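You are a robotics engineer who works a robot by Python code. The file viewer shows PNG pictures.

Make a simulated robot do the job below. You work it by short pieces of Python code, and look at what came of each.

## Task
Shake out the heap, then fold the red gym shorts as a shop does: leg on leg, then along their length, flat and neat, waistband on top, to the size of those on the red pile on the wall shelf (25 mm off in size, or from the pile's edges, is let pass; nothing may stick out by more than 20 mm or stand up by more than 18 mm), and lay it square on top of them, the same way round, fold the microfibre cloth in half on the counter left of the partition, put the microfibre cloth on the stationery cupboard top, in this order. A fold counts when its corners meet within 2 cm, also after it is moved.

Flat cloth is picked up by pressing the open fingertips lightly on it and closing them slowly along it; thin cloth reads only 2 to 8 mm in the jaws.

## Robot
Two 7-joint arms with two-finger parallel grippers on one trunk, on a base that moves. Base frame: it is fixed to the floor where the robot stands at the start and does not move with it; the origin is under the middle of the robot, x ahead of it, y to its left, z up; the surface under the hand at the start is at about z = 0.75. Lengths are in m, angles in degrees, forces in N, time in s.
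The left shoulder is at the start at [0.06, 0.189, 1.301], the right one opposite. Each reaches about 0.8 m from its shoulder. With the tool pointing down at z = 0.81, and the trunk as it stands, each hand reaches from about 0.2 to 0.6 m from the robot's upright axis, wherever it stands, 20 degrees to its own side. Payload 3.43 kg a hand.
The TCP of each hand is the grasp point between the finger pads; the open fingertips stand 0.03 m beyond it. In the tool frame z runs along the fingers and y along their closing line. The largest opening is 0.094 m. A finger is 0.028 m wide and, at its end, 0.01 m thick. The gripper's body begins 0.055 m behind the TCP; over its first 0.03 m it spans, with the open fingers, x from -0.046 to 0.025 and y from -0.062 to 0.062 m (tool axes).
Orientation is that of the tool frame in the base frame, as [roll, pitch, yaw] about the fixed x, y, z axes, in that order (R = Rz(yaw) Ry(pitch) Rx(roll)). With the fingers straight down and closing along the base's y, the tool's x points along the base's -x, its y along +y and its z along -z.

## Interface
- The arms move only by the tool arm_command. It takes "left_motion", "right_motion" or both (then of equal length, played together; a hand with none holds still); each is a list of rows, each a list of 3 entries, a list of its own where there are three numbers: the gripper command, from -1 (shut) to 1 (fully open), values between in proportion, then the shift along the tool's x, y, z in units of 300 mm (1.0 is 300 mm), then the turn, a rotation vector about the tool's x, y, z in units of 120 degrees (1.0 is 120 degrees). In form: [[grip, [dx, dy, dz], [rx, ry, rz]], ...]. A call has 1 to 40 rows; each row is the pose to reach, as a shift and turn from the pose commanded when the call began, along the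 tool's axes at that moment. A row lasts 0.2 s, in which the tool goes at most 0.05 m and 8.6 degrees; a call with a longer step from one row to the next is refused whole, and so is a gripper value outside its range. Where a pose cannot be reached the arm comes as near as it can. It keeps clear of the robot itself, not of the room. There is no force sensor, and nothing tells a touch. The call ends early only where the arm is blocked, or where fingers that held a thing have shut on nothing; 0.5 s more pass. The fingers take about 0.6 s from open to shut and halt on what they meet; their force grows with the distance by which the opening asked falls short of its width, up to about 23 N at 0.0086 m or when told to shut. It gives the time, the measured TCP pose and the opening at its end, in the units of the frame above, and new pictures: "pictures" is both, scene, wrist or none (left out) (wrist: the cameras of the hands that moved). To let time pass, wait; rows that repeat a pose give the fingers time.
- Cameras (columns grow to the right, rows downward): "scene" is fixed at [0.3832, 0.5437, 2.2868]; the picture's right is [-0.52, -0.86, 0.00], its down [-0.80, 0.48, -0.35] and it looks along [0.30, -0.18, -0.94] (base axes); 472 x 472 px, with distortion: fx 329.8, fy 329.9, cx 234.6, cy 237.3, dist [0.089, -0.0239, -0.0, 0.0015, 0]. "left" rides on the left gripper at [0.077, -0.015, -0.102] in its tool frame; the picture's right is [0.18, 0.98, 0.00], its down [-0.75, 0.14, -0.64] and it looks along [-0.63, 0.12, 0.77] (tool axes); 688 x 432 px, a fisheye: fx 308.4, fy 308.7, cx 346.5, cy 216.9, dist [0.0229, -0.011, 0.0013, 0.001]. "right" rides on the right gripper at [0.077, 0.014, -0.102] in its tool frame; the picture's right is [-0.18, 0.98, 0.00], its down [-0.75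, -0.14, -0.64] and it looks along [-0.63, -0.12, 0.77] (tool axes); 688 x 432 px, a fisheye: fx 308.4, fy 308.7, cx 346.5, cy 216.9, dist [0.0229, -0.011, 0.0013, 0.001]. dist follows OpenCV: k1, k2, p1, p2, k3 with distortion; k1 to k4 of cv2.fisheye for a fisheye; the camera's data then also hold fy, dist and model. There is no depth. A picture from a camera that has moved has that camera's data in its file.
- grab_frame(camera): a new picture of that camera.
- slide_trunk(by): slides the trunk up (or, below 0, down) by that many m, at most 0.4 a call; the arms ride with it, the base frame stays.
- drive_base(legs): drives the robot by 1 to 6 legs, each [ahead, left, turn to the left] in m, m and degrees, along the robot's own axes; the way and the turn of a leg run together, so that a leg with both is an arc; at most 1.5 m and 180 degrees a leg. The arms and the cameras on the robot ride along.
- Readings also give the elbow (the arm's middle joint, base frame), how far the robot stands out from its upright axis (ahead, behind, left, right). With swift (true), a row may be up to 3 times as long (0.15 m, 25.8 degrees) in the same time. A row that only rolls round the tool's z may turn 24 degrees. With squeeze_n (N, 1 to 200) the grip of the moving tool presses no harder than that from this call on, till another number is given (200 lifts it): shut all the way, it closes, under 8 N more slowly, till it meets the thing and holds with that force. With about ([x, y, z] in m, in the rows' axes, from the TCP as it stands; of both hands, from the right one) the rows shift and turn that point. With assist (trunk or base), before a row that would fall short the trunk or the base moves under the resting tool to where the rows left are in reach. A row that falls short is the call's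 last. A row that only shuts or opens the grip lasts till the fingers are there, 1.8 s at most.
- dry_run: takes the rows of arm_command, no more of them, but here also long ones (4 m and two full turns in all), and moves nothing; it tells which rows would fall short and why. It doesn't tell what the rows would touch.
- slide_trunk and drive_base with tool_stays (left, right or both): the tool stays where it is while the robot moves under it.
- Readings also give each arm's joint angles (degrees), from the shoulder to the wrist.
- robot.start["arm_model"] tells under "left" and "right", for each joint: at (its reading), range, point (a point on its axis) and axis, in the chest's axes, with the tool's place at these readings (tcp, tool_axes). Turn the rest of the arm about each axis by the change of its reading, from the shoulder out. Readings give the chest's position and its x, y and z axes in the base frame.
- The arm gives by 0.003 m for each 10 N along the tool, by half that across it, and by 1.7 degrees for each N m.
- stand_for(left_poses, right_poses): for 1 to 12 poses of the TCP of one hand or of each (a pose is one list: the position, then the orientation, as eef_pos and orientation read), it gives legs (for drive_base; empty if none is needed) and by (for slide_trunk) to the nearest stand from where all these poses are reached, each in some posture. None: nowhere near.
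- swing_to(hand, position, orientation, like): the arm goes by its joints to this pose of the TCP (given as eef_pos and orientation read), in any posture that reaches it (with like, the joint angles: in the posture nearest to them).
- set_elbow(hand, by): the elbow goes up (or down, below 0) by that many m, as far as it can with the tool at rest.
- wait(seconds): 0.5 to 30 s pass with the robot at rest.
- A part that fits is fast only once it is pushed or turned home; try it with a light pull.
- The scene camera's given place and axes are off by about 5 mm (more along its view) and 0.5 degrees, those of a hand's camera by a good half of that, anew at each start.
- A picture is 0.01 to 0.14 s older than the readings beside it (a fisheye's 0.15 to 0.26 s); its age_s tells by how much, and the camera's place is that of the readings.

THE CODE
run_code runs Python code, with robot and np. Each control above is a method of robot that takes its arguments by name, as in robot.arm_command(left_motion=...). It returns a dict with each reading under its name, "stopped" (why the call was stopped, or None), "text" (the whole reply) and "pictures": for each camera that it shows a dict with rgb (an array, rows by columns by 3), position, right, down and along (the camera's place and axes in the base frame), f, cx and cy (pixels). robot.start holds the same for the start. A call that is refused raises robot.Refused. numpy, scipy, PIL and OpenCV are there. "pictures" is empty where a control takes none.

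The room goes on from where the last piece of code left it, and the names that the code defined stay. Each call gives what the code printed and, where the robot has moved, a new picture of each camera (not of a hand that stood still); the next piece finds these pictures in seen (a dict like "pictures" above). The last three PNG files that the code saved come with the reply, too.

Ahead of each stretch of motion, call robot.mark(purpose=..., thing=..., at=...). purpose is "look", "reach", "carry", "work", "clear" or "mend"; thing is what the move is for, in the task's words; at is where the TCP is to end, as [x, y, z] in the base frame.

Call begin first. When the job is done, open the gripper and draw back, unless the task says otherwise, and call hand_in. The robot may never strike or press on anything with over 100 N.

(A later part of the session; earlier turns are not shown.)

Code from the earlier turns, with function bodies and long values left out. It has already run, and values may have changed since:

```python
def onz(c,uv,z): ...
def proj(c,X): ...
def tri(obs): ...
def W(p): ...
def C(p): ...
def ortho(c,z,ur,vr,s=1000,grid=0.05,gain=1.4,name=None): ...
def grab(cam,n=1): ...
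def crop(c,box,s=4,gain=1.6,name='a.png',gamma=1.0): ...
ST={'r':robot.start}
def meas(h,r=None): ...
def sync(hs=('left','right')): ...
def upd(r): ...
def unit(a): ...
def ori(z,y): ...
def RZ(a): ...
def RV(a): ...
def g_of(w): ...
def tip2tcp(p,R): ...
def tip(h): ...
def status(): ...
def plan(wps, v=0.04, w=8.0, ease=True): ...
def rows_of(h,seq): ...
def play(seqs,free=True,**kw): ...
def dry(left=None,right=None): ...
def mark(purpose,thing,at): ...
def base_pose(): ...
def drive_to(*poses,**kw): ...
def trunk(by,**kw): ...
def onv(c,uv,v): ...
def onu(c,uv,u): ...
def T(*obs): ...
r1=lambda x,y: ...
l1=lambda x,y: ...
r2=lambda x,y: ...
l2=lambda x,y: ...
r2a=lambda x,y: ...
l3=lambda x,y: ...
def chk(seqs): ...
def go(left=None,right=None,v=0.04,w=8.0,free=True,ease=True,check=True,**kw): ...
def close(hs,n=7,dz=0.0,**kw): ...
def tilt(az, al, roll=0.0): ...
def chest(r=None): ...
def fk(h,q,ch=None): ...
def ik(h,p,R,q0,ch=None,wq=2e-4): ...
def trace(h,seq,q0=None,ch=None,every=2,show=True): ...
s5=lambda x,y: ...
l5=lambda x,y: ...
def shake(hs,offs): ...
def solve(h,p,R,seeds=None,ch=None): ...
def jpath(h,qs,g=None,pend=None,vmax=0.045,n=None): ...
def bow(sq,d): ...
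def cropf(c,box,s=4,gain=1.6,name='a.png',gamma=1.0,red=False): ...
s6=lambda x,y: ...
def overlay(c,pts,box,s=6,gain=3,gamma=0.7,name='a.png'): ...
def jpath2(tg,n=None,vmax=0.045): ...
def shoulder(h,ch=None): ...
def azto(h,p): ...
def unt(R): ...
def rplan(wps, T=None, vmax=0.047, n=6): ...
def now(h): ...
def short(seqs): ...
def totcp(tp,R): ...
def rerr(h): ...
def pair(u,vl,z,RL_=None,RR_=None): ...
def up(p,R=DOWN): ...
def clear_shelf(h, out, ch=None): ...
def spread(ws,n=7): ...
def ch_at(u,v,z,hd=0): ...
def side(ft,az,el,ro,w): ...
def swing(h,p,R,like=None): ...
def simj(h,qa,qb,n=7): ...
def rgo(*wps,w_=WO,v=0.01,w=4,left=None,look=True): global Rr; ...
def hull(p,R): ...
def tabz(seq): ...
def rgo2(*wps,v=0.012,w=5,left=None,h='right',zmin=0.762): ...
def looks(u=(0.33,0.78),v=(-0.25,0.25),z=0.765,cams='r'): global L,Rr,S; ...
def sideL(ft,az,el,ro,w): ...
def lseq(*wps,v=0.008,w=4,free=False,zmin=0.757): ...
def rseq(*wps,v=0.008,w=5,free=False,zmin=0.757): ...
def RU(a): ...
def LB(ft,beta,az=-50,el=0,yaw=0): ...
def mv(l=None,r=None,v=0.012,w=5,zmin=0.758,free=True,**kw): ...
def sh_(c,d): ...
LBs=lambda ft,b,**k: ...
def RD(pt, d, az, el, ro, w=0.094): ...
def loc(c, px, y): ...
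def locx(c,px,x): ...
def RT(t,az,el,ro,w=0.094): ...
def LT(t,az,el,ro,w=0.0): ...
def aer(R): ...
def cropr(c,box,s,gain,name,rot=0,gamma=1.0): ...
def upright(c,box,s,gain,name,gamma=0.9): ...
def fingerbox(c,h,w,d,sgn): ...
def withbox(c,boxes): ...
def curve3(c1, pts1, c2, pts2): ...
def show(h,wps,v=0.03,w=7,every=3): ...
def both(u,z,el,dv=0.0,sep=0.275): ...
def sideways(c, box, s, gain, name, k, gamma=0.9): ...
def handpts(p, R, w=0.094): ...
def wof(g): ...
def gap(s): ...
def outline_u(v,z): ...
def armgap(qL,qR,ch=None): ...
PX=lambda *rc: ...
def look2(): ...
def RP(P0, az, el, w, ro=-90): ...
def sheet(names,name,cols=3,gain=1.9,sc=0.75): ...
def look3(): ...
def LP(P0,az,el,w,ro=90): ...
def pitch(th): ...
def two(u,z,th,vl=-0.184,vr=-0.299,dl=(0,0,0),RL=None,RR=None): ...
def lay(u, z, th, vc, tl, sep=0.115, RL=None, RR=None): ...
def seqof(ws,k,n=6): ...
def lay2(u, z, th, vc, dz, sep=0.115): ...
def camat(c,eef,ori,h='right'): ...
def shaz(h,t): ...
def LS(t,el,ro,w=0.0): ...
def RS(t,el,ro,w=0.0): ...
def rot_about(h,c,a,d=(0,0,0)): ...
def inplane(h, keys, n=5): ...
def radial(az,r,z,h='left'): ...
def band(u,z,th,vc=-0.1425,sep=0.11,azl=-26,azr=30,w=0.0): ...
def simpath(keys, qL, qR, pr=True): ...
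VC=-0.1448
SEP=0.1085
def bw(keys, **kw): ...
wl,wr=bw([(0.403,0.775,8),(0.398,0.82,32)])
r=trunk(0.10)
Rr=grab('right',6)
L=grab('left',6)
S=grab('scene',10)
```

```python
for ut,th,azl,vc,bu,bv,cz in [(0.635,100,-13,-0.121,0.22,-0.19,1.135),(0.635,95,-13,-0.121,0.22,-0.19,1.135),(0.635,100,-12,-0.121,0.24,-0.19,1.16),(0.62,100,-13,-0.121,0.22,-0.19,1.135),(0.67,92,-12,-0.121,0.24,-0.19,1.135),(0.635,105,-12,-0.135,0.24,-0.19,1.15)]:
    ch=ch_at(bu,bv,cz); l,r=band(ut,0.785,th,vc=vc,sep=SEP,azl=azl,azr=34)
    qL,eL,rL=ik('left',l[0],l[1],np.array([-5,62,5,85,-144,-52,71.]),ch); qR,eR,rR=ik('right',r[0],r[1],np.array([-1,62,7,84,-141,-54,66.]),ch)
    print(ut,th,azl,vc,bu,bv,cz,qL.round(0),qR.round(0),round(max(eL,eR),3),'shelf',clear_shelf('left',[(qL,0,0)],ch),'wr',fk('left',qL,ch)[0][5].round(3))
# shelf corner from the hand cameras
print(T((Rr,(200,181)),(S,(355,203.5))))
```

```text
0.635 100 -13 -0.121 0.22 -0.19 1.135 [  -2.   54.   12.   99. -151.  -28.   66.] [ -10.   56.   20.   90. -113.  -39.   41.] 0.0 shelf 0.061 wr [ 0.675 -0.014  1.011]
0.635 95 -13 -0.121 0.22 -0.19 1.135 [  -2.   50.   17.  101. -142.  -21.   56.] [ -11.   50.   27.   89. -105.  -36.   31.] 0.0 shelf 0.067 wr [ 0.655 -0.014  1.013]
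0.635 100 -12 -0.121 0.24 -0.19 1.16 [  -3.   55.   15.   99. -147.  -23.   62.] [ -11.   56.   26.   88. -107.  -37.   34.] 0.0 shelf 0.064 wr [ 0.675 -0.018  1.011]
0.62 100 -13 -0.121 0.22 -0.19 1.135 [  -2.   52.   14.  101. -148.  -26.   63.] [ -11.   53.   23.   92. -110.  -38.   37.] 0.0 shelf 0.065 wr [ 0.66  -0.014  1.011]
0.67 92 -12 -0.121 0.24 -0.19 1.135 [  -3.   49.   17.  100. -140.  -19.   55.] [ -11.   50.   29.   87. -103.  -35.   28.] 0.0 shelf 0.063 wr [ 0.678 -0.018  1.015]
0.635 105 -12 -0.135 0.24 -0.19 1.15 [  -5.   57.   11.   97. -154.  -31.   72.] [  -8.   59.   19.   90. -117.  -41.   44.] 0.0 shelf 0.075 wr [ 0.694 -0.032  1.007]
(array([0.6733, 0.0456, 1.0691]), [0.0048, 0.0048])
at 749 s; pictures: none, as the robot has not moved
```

```python
mark('work','red gym shorts',(0.345,-0.168,1.04))
wl,wr=bw([(0.385,0.922,38,-0.162),(0.365,0.92,44,-0.17)])
r=mv(l=wl,r=wr,v=0.012,w=5,zmin=0.6)
r=trunk(0.09); print(r['left_grip_width'],r['right_grip_width'],tip('left'),tip('right'))
Rr=grab('right',6); L=grab('left',6)
sideways(L,(0,0,688,432),2,2,'l.png',-1); sideways(Rr,(0,0,688,432),2,2,'r.png',1)
S=grab('scene',10); ortho(S,0.76,(0.33,0.95),(-0.5,0.1),s=1600,gain=2,name='o.png')
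```

```text
w 0.0087 0.0076 qL [-16.9, -2.7, 37.7, 120.7, -25.0, -27.8, -55.7] qR [5.6, 3.1, 33.2, 123.8, -61.0, -42.3, -41.3] tabz 9
0.0087 0.0076 [ 0.366  -0.1165  1.0102] [ 0.3656 -0.2245  1.0096]
at 754 s; pictures: scene, right, left, l.png, r.png, o.png
```

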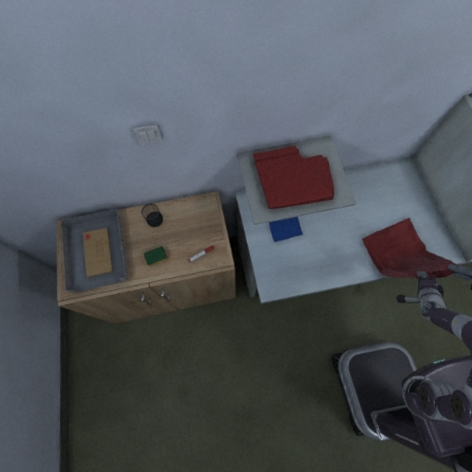

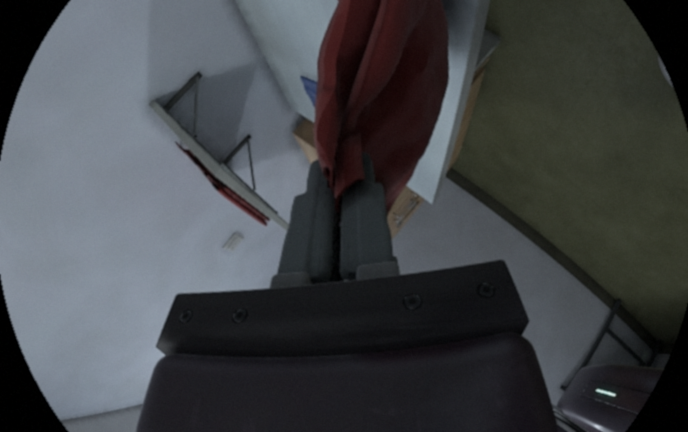

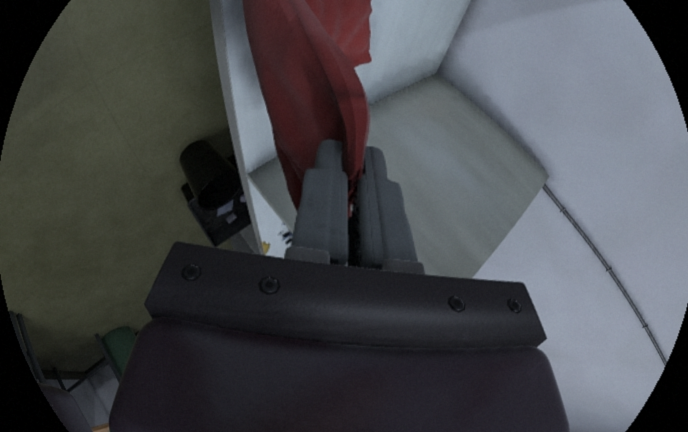

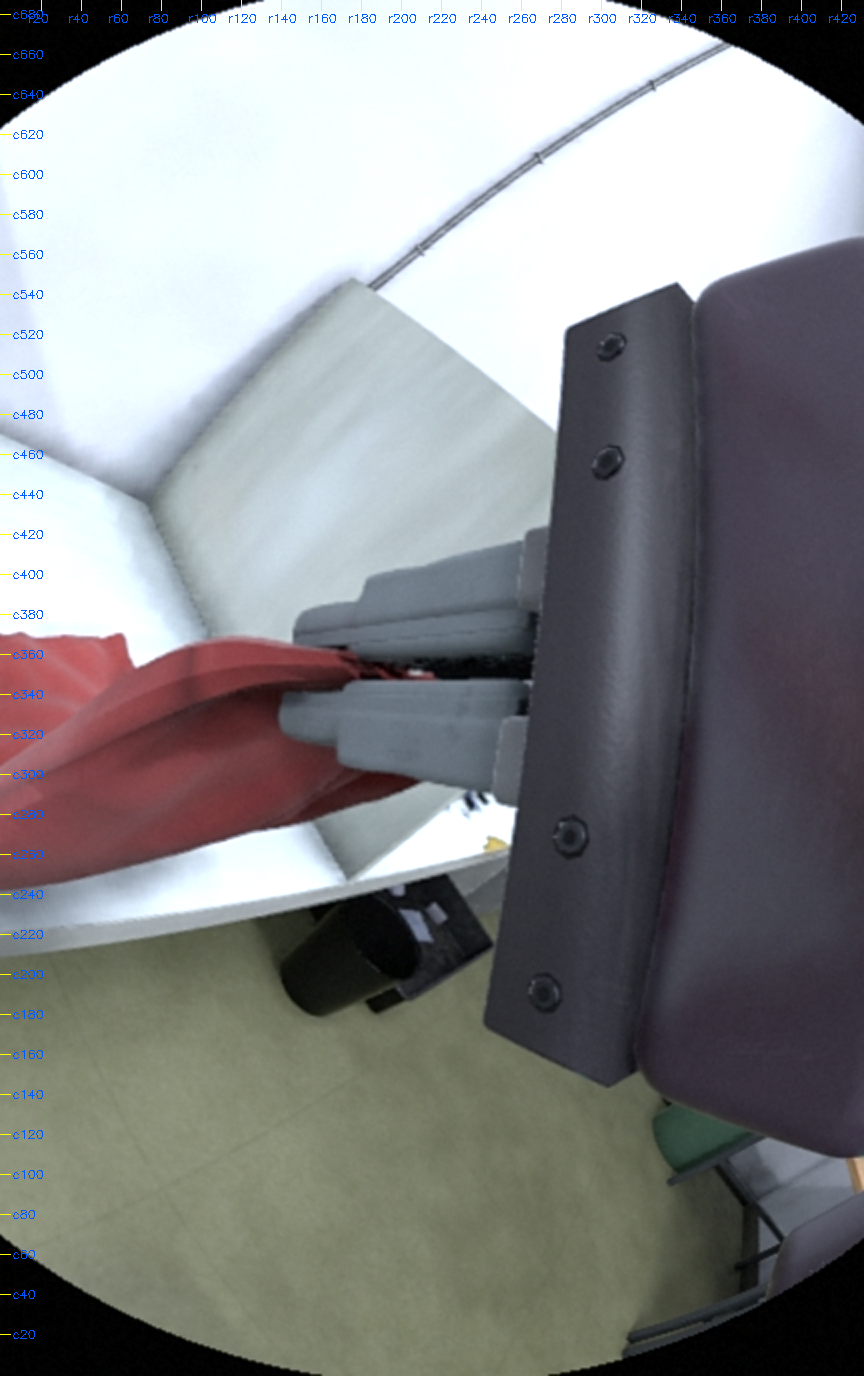

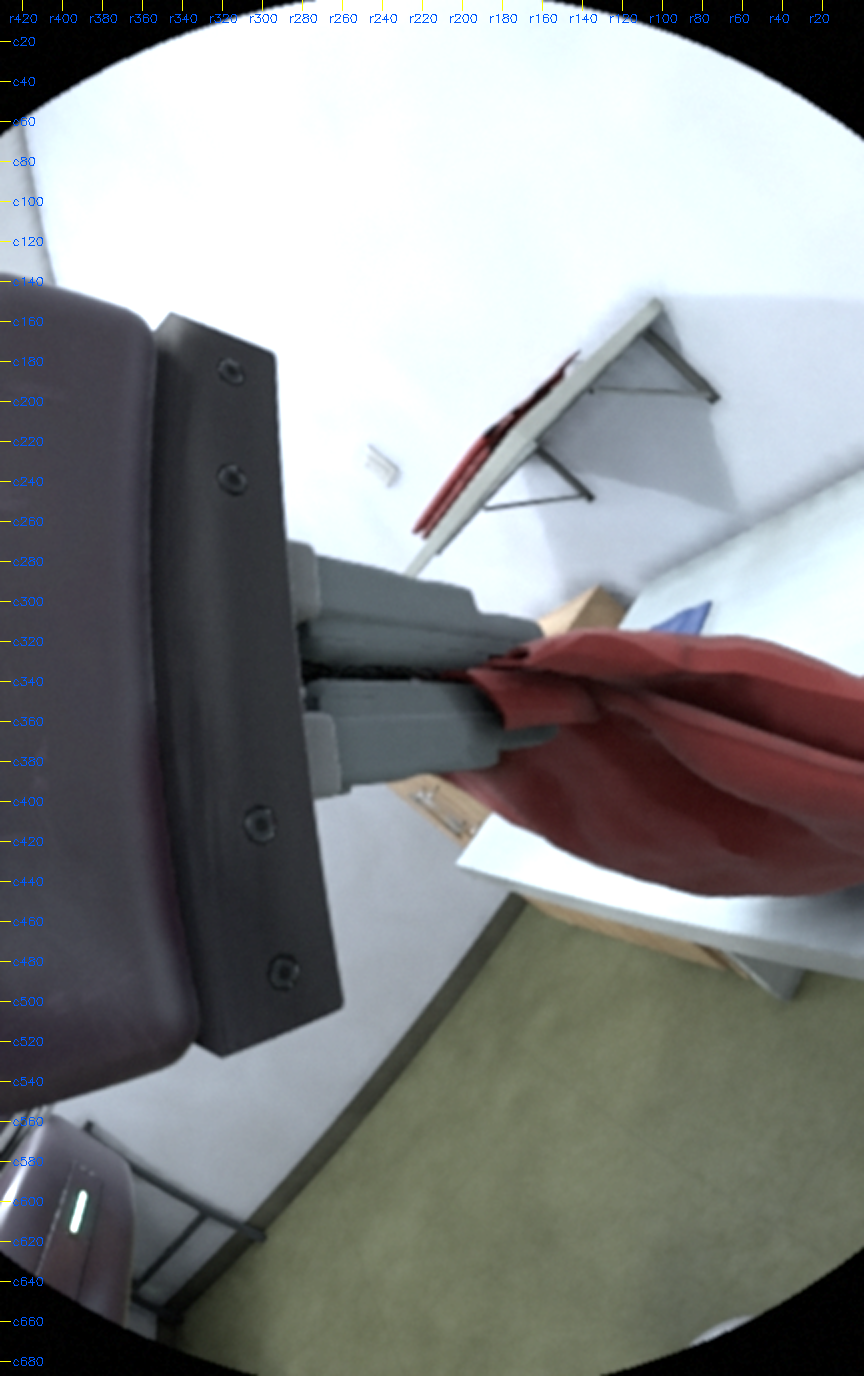

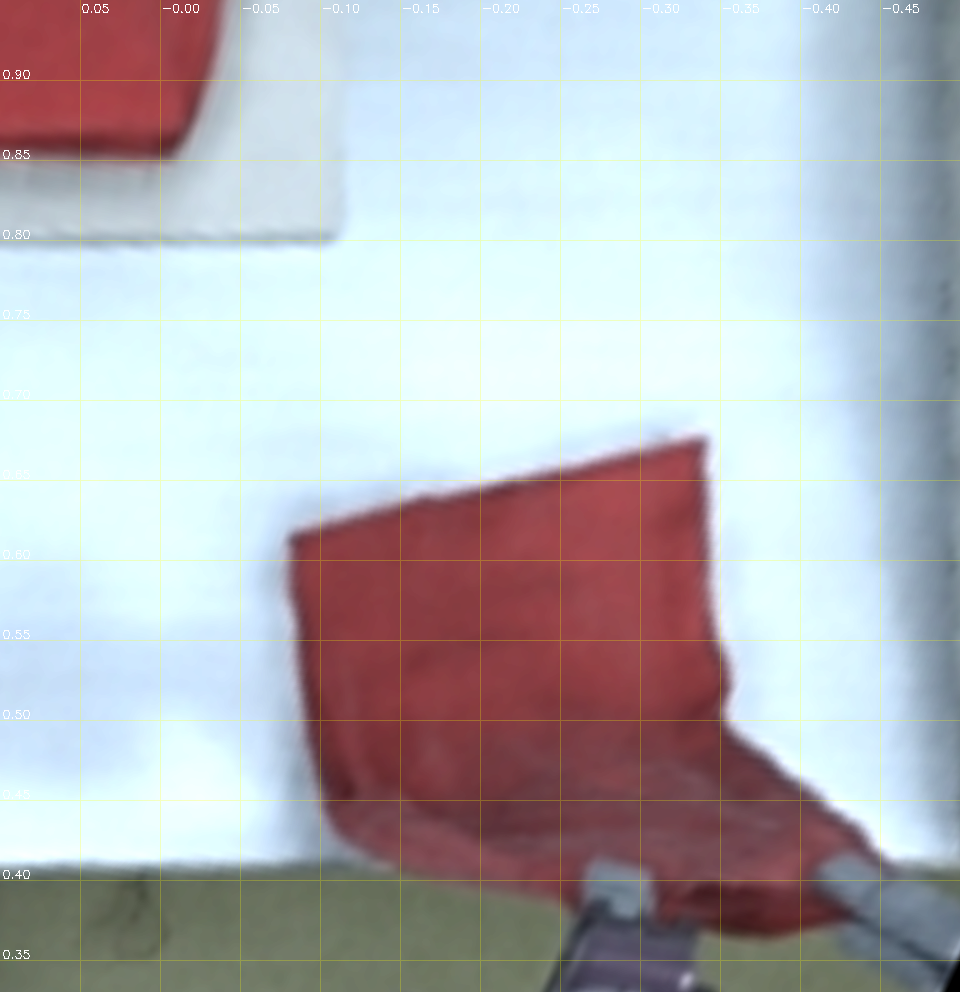

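```python
mark('work','red gym shorts',(0.315,-0.122,1.04))
wl,wr=bw([(0.352,1.01,47,-0.145),(0.338,1.012,50,-0.122)])
s=plan({'left':wl,'right':wr},v=0.01,w=4); print(short(s)); trace('left',s['left'],every=2); trace('right',s['right'],every=3)
r=mv(l=wl,r=wr,v=0.01,w=4,zmin=0.6)
Rr=grab('right',6); L=grab('left',6)
S=grab('scene',10); ortho(S,0.76,(0.33,0.8),(-0.5,0.1),s=2000,gain=2,name='o.png')
```

```text
[]
0 [-16.  -2.  37. 121. -26. -28. -55.] err 0.000 0.0 elb [0.08 0.02 1.39] wr [ 0.21 -0.02  1.16]
2 [-12.  -2.  34. 125. -36. -27. -48.] err 0.000 0.0 elb [0.07 0.03 1.4 ] wr [0.21 0.   1.17]
4 [ -7.  -2.  29. 129. -47. -27. -41.] err 0.000 0.0 elb [0.06 0.04 1.41] wr [0.2  0.02 1.17]
5 [ -6.  -2.  28. 130. -49. -27. -39.] err 0.000 0.0 elb [0.06 0.04 1.41] wr [0.2  0.03 1.18]
0 [  5.   3.  33. 124. -61. -42. -41.] err 0.000 0.0 elb [ 0.1  -0.34  1.39] wr [ 0.22 -0.35  1.15]
3 [ -2.   1.  31. 126. -58. -37. -36.] err 0.000 0.0 elb [ 0.08 -0.32  1.4 ] wr [ 0.21 -0.31  1.16]
5 [ -5.   0.  30. 127. -57. -35. -33.] err 0.000 0.0 elb [ 0.08 -0.31  1.4 ] wr [ 0.21 -0.3   1.16]
w 0.0087 0.0076 qL [-6.0, -2.5, 28.5, 130.3, -49.6, -26.8, -38.6] qR [-5.7, 0.0, 30.1, 127.6, -57.5, -33.9, -32.7] tabz 9
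at 756 s; pictures: scene, right, left, o.png
```

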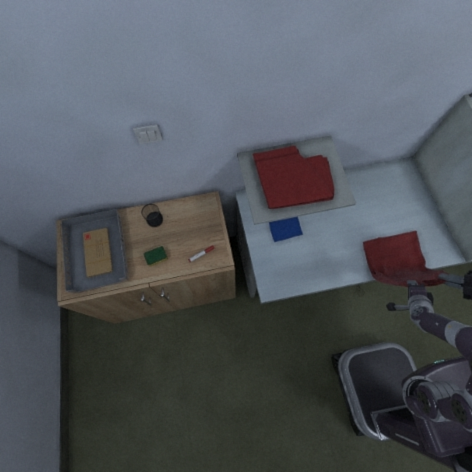

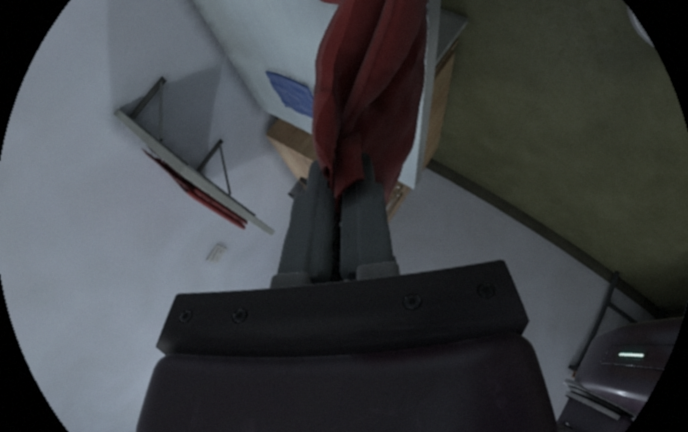

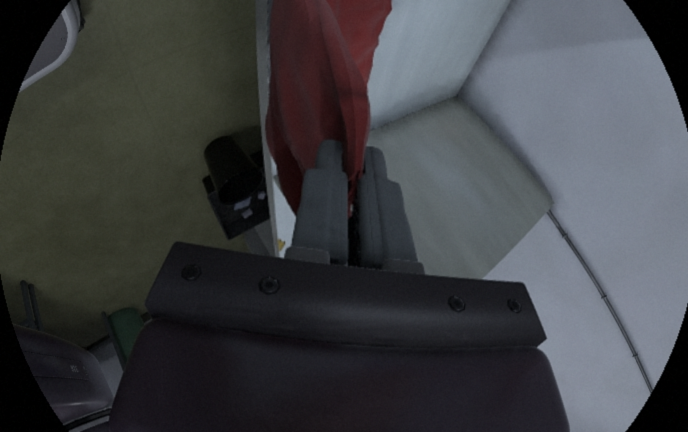

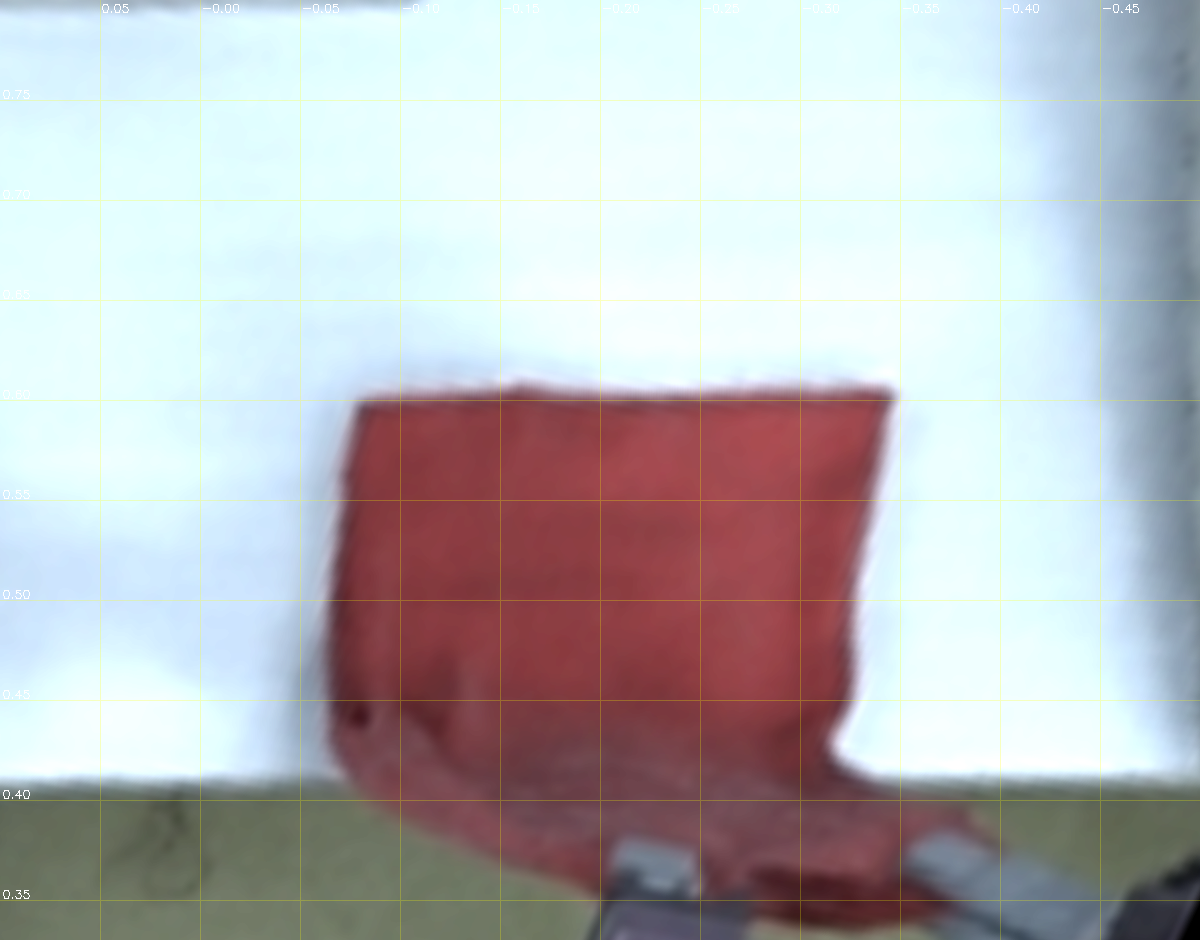

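```python
def bw2(keys):
    # keys: (u,z,thL,thR,vc,azl,yaw)
    wl=[];wr=[]
    for u,z,tl,tr_,vc,azl,yw in keys:
        du=SEP/2*np.sin(np.radians(yw))
        wl.append(band(u-du,z,tl,vc=vc,sep=SEP,azl=azl,azr=32)[0]); wr.append(band(u+du,z,tr_,vc=vc,sep=SEP,azl=azl,azr=32)[1])
    return wl,wr
K1=[(0.375,1.014,57,57,-0.122,-24,-1),(0.415,1.008,65,65,-0.122,-24,-2),(0.46,0.968,72,73,-0.124,-23,-3),(0.50,0.928,76,79,-0.126,-22,-3)]
wl,wr=bw2(K1)
s=plan({'left':wl,'right':wr},v=0.014,w=4); print(short(s)); tl=trace('left',s['left'],every=4); tr=trace('right',s['right'],every=4)
qL=tl[-1][0]; qR=tr[-1][0]
for t in np.linspace(0,1,6)[1:]:
    ch=ch_at(-0.096+t*0.286,-0.138-t*0.03,chest()[0][2]); qL,e1,_=ik('left',*wl[-1][:2],qL,ch); qR,e2,_=ik('right',*wr[-1][:2],qR,ch); print(qL.round(0),qR.round(0),round(max(e1,e2),4))
K2=[(0.55,0.878,79,86,-0.128,-20,-3),(0.60,0.828,82,93,-0.129,-19,-3),(0.637,0.79,84,98,-0.129,-18,-3)]
wl2,wr2=bw2(K2)
for a,b in zip(wl2,wr2):
    qL,e1,_=ik('left',*a[:2],qL,ch); qR,e2,_=ik('right',*b[:2],qR,ch); print(qL.round(0),qR.round(0),round(max(e1,e2),4),clear_shelf('left',[(qL,0,0)],ch))
```

```text
[]
0 [ -6.  -1.  27. 129. -52. -26. -36.] err 0.000 0.0 elb [0.06 0.04 1.41] wr [0.21 0.03 1.18]
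4 [ -5.  21.   3. 122. -99. -22.  14.] err 0.000 0.0 elb [0.12 0.04 1.4 ] wr [0.29 0.03 1.2 ]
8 [  -4.   36.   -4.  108. -128.  -28.   46.] err 0.000 0.0 elb [0.17 0.04 1.37] wr [0.37 0.02 1.19]
12 [  -4.   50.   -6.   92. -140.  -34.   60.] err 0.000 0.0 elb [0.22 0.03 1.32] wr [0.43 0.02 1.15]
14 [  -4.   54.   -7.   87. -143.  -36.   63.] err 0.000 0.0 elb [0.23 0.03 1.3 ] wr [0.45 0.02 1.14]
0 [ -5.   2.  28. 127. -60. -33. -30.] err 0.000 0.0 elb [ 0.08 -0.31  1.4 ] wr [ 0.22 -0.3   1.17]
4 [ -4.  19.  11. 117. -93. -30.   7.] err 0.000 0.0 elb [ 0.12 -0.31  1.4 ] wr [ 0.3  -0.3   1.19]
8 [  -3.   34.    3.  104. -116.  -35.   34.] err 0.000 0.0 elb [ 0.18 -0.31  1.36] wr [ 0.37 -0.3   1.17]
12 [  -2.   49.   -1.   87. -129.  -42.   50.] err 0.000 0.0 elb [ 0.23 -0.31  1.31] wr [ 0.44 -0.3   1.14]
14 [  -2.   55.   -2.   82. -132.  -45.   54.] err 0.000 0.0 elb [ 0.24 -0.31  1.29] wr [ 0.46 -0.3   1.12]
[  -4.   44.   -2.  102. -133.  -29.   51.] [  -3.   44.    3.   96. -123.  -38.   43.] 0.0
[  -4.   34.    4.  114. -120.  -24.   36.] [  -5.   34.   10.  108. -112.  -34.   31.] 0.0
[  -3.   22.   14.  122. -105.  -22.   20.] [ -7.  25.  17. 118. -99. -31.  19.] 0.0
[ -3.   9.  27. 128. -93. -21.   6.] [ -9.  14.  26. 125. -87. -30.   6.] 0.0
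[ -2.  -4.  38. 133. -85. -22.  -4.] [-13.   3.  36. 131. -74. -30.  -4.] 0.0
[ -4.  12.  38. 119. -84. -19.  -2.] [-10.  24.  29. 119. -88. -31.   9.] 0.0 0.165
[ -4.  31.  30. 109. -94. -18.   8.] [  -7.   43.   20.  104. -107.  -34.   29.] 0.0 0.112
[  -4.   46.   20.  102. -106.  -18.   21.] [  -6.   57.   13.   91. -121.  -39.   45.] 0.0 0.084
at 756 s; pictures: scene
```

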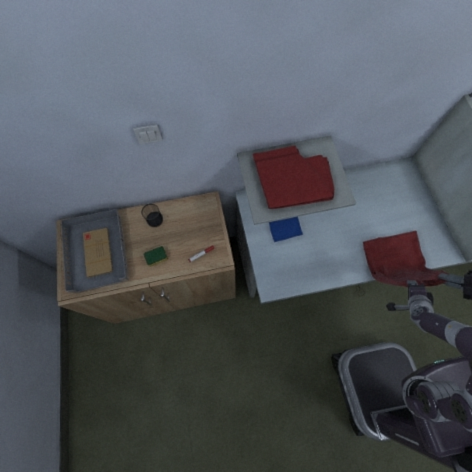

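```python
import inspect
status()
print(K1); print(K2); print(VC,SEP)
```

```text
t 755.8 stopped None base [-0.0962 -0.1379] 0.1 chest z 1.1246
  left tcp [ 0.3195 -0.0549  1.0336] tip [ 0.3372 -0.0671  1.0126] z [ 0.59 -0.41 -0.7 ] y [0.77 0.   0.64] w 0.0087 err [0. 0. 0.] 
      q [-6.0, -2.5, 28.5, 130.3, -49.6, -26.8, -38.6] elb [0.058 0.043 1.411]
  right tcp [ 0.3202 -0.1922  1.0314] tip [ 0.3365 -0.1764  1.0117] z [ 0.54  0.53 -0.66] y [-0.77 -0.   -0.64] w 0.0076 err [0. 0. 0.] 
      q [-5.7, 0.0, 30.1, 127.6, -57.5, -33.9, -32.7] elb [ 0.074 -0.313  1.404]
[(0.375, 1.014, 57, 57, -0.122, -24, -1), (0.415, 1.008, 65, 65, -0.122, -24, -2), (0.46, 0.968, 72, 73, -0.124, -23, -3), (0.5, 0.928, 76, 79, -0.126, -22, -3)]
[(0.55, 0.878, 79, 86, -0.128, -20, -3), (0.6, 0.828, 82, 93, -0.129, -19, -3), (0.637, 0.79, 84, 98, -0.129, -18, -3)]
-0.1448 0.1085
at 756 s; pictures: none, as the robot has not moved
```

```python
c=grab('scene',3)
ortho(c,0.755,(0.25,0.85),(-0.5,0.15),s=1300,name='a.png')
cl=grab('left',2); cr=grab('right',2)
from PIL import Image
Image.fromarray(cl['rgb'].astype(np.uint8)).save('b.png'); Image.fromarray(cr['rgb'].astype(np.uint8)).save('c.png')
```

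```text
at 756 s; pictures: a.png, b.png, c.png
```

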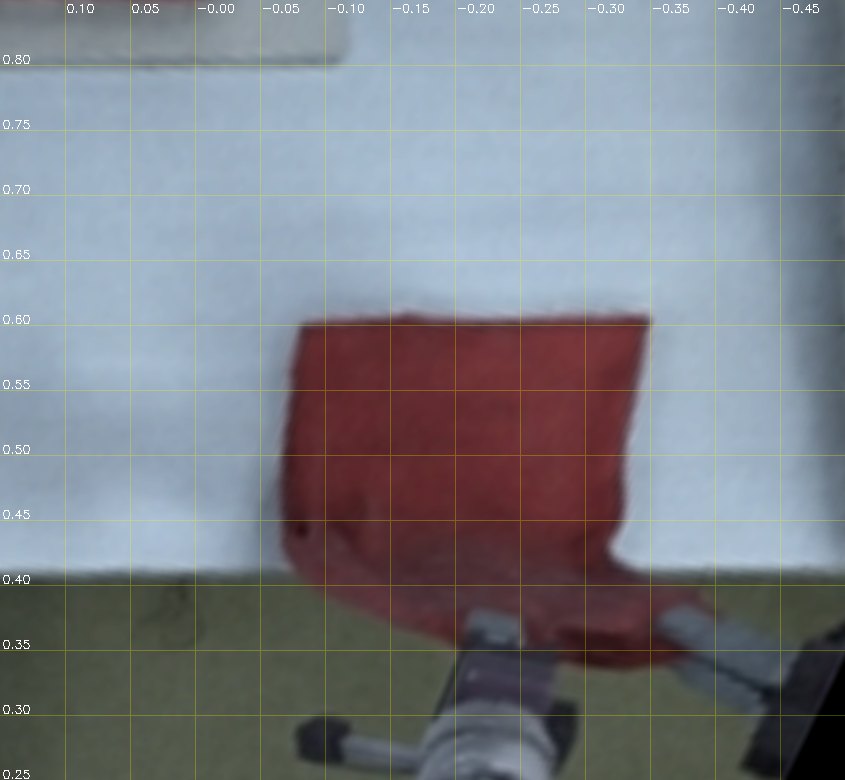

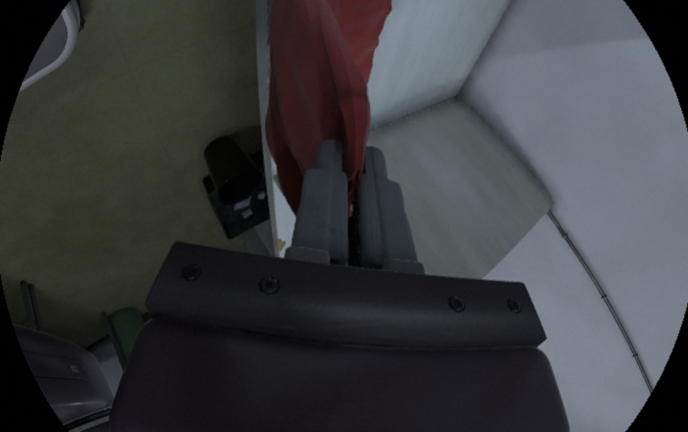

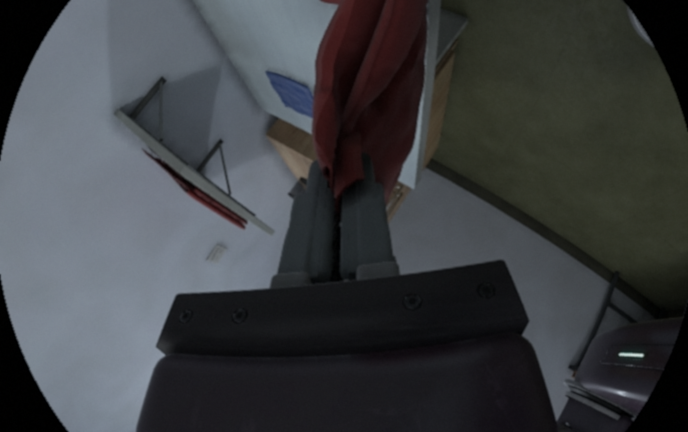

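```python
mark('work','red gym shorts: fold along their length',(0.50,-0.126,0.95))
wl,wr=bw2(K1)
mv(l=wl,r=wr,v=0.014,w=4,zmin=0.6)
status()
c=grab('scene',3)
ortho(c,0.755,(0.25,0.85),(-0.5,0.15),s=1300,name='a.png')
```

```text
w 0.0084 0.0076 qL [-4.4, 53.4, -7.8, 88.9, -142.0, -35.5, 62.4] qR [-2.2, 53.8, -2.3, 83.1, -130.9, -44.3, 53.2] tabz 0.965
t 759.7 stopped None base [-0.0962 -0.1379] 0.1 chest z 1.1248
  left tcp [ 0.496  -0.0606  0.9555] tip [ 0.5029 -0.0719  0.9286] z [ 0.23 -0.38 -0.9 ] y [0.97 0.   0.25] w 0.0084 err [0. 0. 0.] 
      q [-4.4, 53.4, -7.8, 88.9, -142.0, -35.5, 62.4] elb [0.229 0.032 1.306]
  right tcp [ 0.4925 -0.196   0.9538] tip [ 0.4974 -0.18    0.929 ] z [ 0.17  0.54 -0.83] y [-0.98  0.   -0.19] w 0.0076 err [0. 0. 0.] 
      q [-2.2, 53.8, -2.3, 83.1, -130.9, -44.3, 53.2] elb [ 0.239 -0.314  1.291]
at 760 s; pictures: scene, right, left, a.png
```

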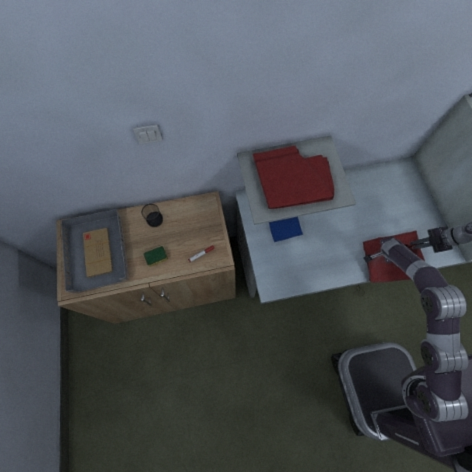

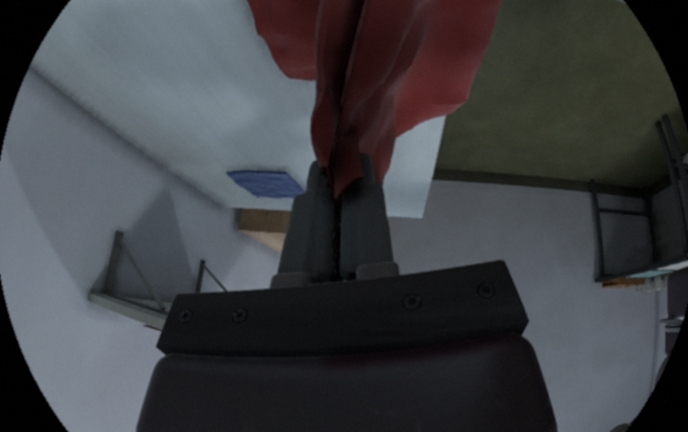

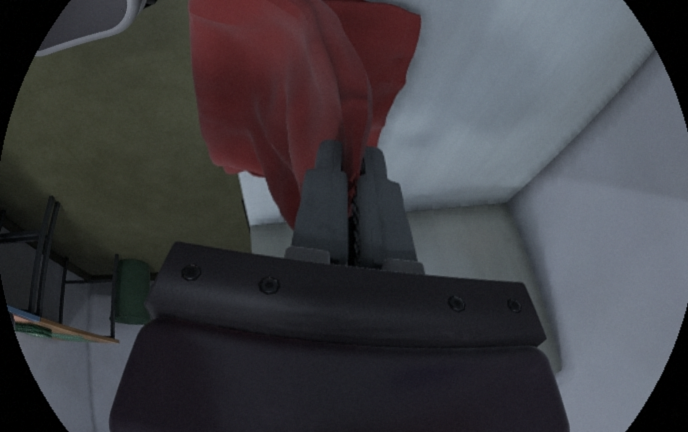

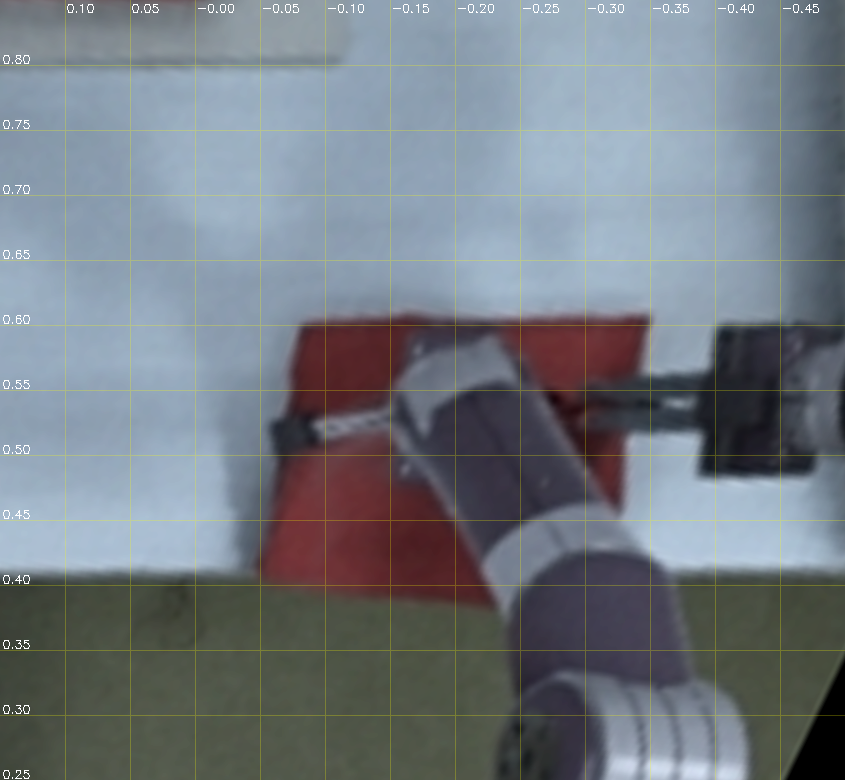

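```python
mark('work','red gym shorts: fold along their length',(0.50,-0.126,0.95))
drive_to((0.19,-0.168,0),tool_stays='both')
status()
c=grab('scene',3)
ortho(c,0.755,(0.25,0.85),(-0.5,0.15),s=1300,name='a.png')
```

```text
t 766.3 stopped None base [ 0.1986 -0.1648] 0.2 chest z 1.1258
  left tcp [ 0.5013 -0.0592  0.9555] tip [ 0.5081 -0.0705  0.9286] z [ 0.23 -0.38 -0.9 ] y [0.97 0.   0.25] w 0.0084 err [0. 0. 0.] 
      q [-1.4, 3.4, 27.9, 140.0, -75.1, -22.7, -14.5] elb [0.378 0.019 1.402]
  right tcp [ 0.4983 -0.1947  0.9545] tip [ 0.5031 -0.1787  0.9296] z [ 0.16  0.53 -0.83] y [-0.98 -0.01 -0.19] w 0.0076 err [0. 0. 0.] 
      q [-13.6, 5.7, 32.1, 134.0, -71.3, -30.5, -6.5] elb [ 0.394 -0.322  1.388]
at 766 s; pictures: scene, right, left, a.png
```

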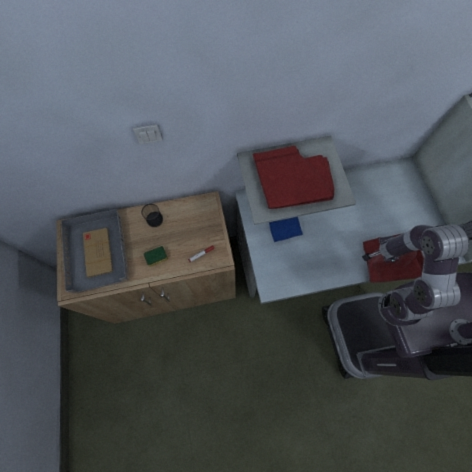

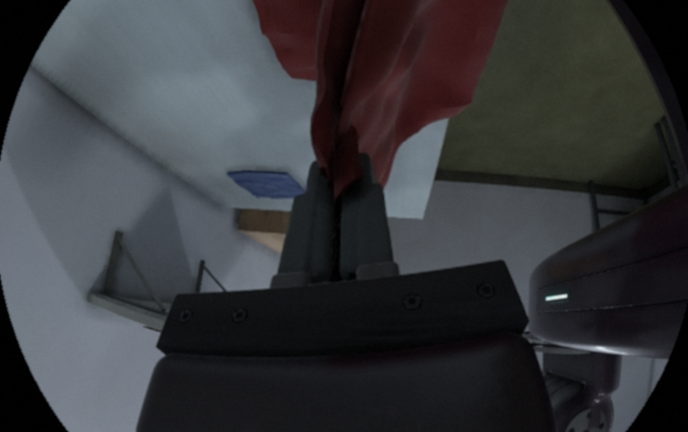

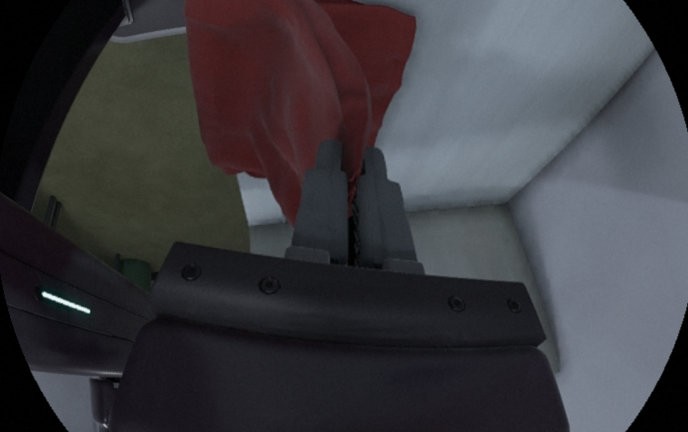

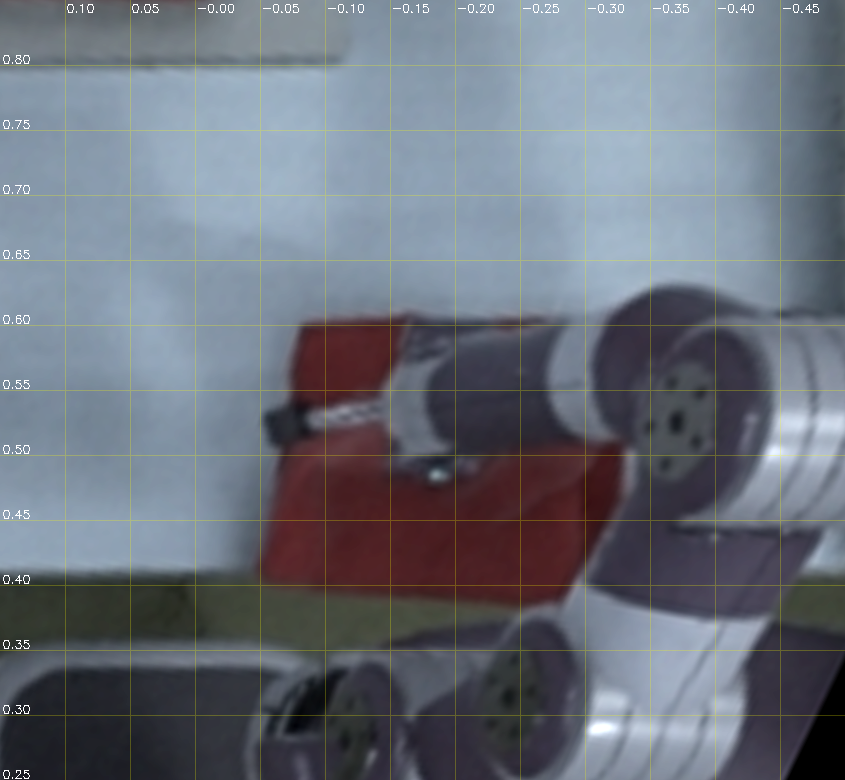

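```python
sync()
wl2,wr2=bw2(K2)
show('left',wl2); show('right',wr2)
```

```text
left rows 7 short []
0 [ -2.   6.  29. 137. -74. -22. -15.] err 0.000 0.0 elb [0.39 0.02 1.39] wr [0.46 0.02 1.13]
3 [ -4.  30.  24. 119. -79. -19.  -7.] err 0.000 0.0 elb [0.48 0.01 1.33] wr [0.55 0.   1.06]
6 [ -4.  51.  11. 108. -99. -18.  14.] err 0.000 0.0 elb [0.53 0.   1.27] wr [ 0.62 -0.    1.01]
shelf 0.083
right rows 7 short []
0 [-12.   9.  31. 132. -74. -31.  -5.] err 0.000 0.0 elb [ 0.41 -0.32  1.38] wr [ 0.48 -0.3   1.12]
3 [ -8.  38.  20. 113. -97. -32.  18.] err 0.000 0.0 elb [ 0.5  -0.32  1.31] wr [ 0.58 -0.31  1.04]
6 [  -6.   58.   10.   95. -119.  -38.   43.] err 0.000 0.0 elb [ 0.55 -0.32  1.24] wr [ 0.66 -0.31  0.99]
shelf 0.313
at 766 s; pictures: scene
```

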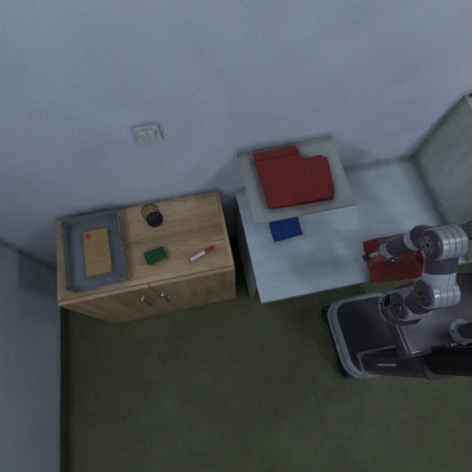

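```python
mark('work','red gym shorts: fold along their length',(0.60,-0.129,0.855))
mv(l=wl2[:2],r=wr2[:2],v=0.014,w=4,zmin=0.758)
status()
c=grab('scene',3)
ortho(c,0.755,(0.25,0.85),(-0.5,0.15),s=1300,name='a.png')
```

```text
w 0.0084 0.0076 qL [-3.7, 33.2, 25.7, 113.2, -85.3, -18.7, -1.2] qR [-7.6, 44.7, 16.0, 108.6, -103.9, -33.1, 25.4] tabz 0.871
t 769.0 stopped None base [ 0.1986 -0.1648] 0.2 chest z 1.1265
  left tcp [ 0.5983 -0.0651  0.8561] tip [ 0.6023 -0.075   0.8281] z [ 0.13 -0.33 -0.93] y [ 0.99 -0.    0.14] w 0.0084 err [0. 0. 0.] 
      q [-3.7, 33.2, 25.7, 113.2, -85.3, -18.7, -1.2] elb [0.497 0.008 1.312]
  right tcp [ 0.5985 -0.1995  0.8535] tip [ 0.5972 -0.1836  0.8281] z [-0.04  0.53 -0.85] y [-1.   -0.    0.05] w 0.0076 err [0. 0. 0.] 
      q [-7.6, 44.7, 16.0, 108.6, -103.9, -33.1, 25.4] elb [ 0.522 -0.319  1.287]
at 769 s; pictures: scene, right, left, a.png
```

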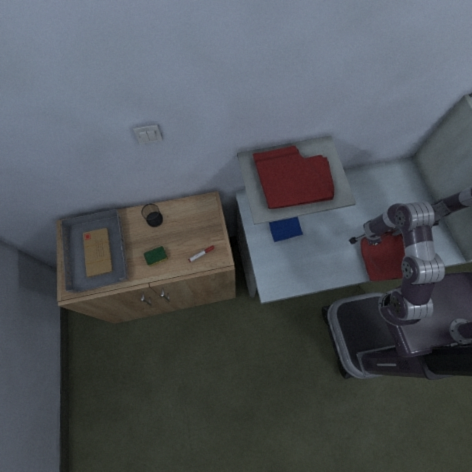

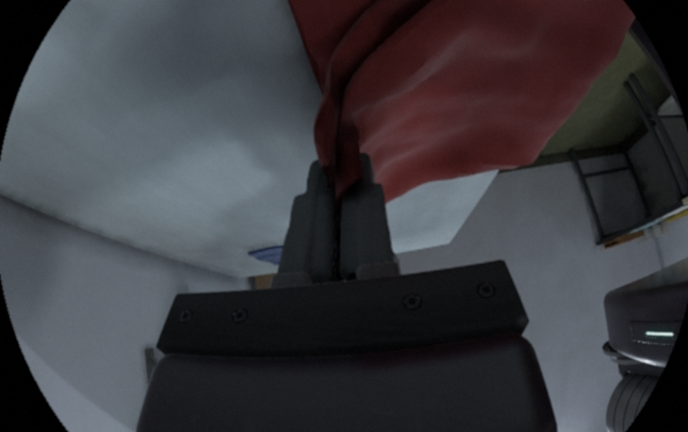

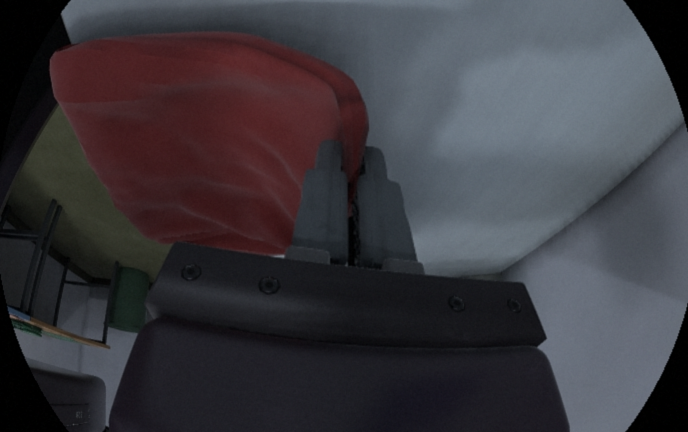

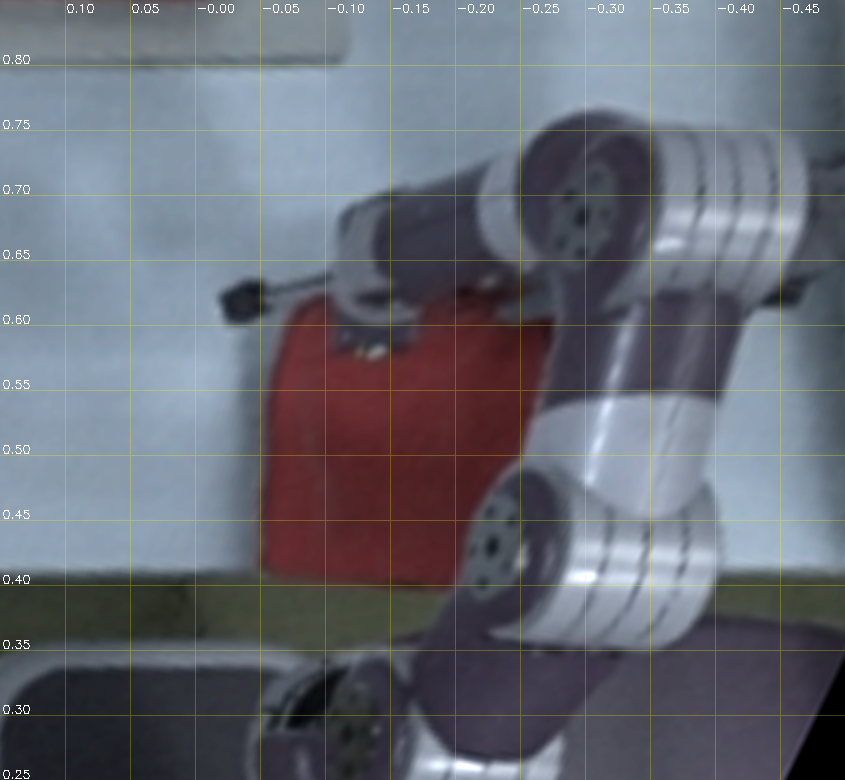

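```python
cr=grab('right',2); cl=grab('left',2)
for px in [(290,0),(305,45),(323,88)]:
    print('hem',px,np.round(C(onz(cr,px,0.758)),3))
for px in [(635,20),(585,95),(535,163)]:
    print('fold R',px,np.round(C(onz(cr,px,0.765)),3))
for px in [(52,62),(80,150),(120,210),(160,240)]:
    print('fold L',px,np.round(C(onz(cl,px,0.765)),3))
cropf(cr,(250,0,688,230),s=2,gain=1.8,name='b.png')
cropf(cl,(30,0,430,280),s=2,gain=1.6,name='c.png')
```

```text
hem (290, 0) [[ 0.605 -0.238  0.758]]
hem (305, 45) [[ 0.606 -0.207  0.758]]
hem (323, 88) [[ 0.604 -0.168  0.758]]
fold R (635, 20) [[ 0.38  -0.218  0.765]]
fold R (585, 95) [[ 0.382 -0.127  0.765]]
fold R (535, 163) [[0.379 0.01  0.765]]
fold L (52, 62) [[ 0.41  -0.042  0.765]]
fold L (80, 150) [[ 0.391 -0.129  0.765]]
fold L (120, 210) [[ 0.389 -0.225  0.765]]
fold L (160, 240) [[ 0.412 -0.296  0.765]]
at 769 s; pictures: b.png, c.png
```

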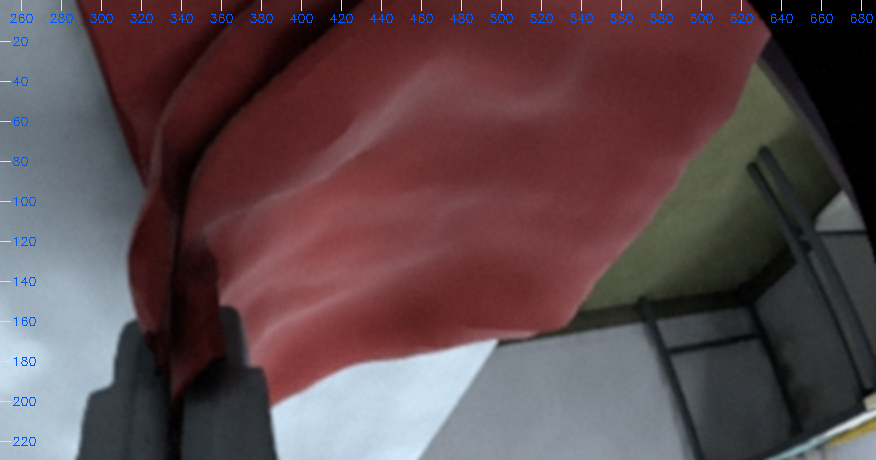

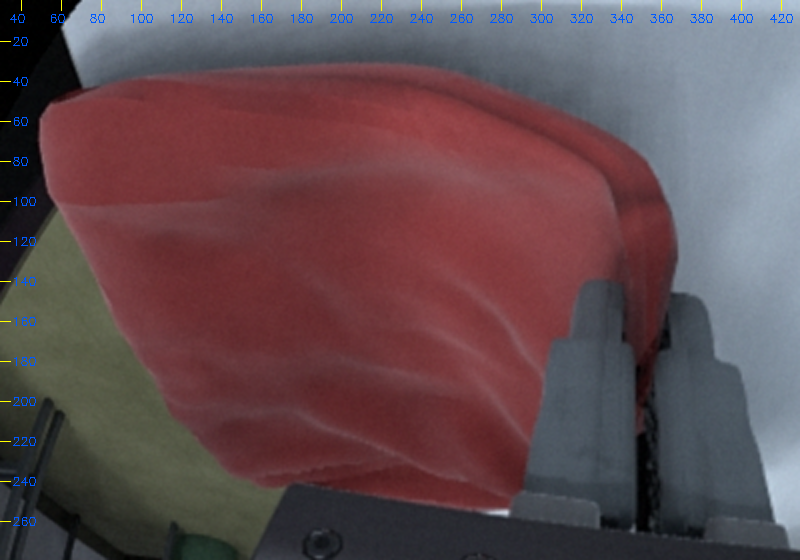

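```python
K3=[(0.625,0.803,84,97,-0.129,-17,-3),(0.645,0.783,86,102,-0.129,-15,-3)]
wl3,wr3=bw2(K3)
show('left',wl3); show('right',wr3)
```

```text
left rows 3 short []
0 [ -5.  40.  20. 111. -92. -17.   7.] err 0.000 0.0 elb [0.51 0.   1.3 ] wr [ 0.59 -0.    1.04]
2 [  -6.   54.    7.  107. -115.  -16.   32.] err 0.000 0.0 elb [ 0.54 -0.    1.27] wr [ 0.63 -0.01  1.01]
shelf 0.081
right rows 3 short []
0 [  -7.   51.   13.  103. -111.  -35.   34.] err 0.000 0.0 elb [ 0.54 -0.32  1.27] wr [ 0.63 -0.31  1.01]
2 [  -6.   63.    7.   90. -126.  -42.   52.] err 0.000 0.0 elb [ 0.56 -0.32  1.22] wr [ 0.68 -0.31  0.98]
shelf 0.327
at 769 s; pictures: scene
```

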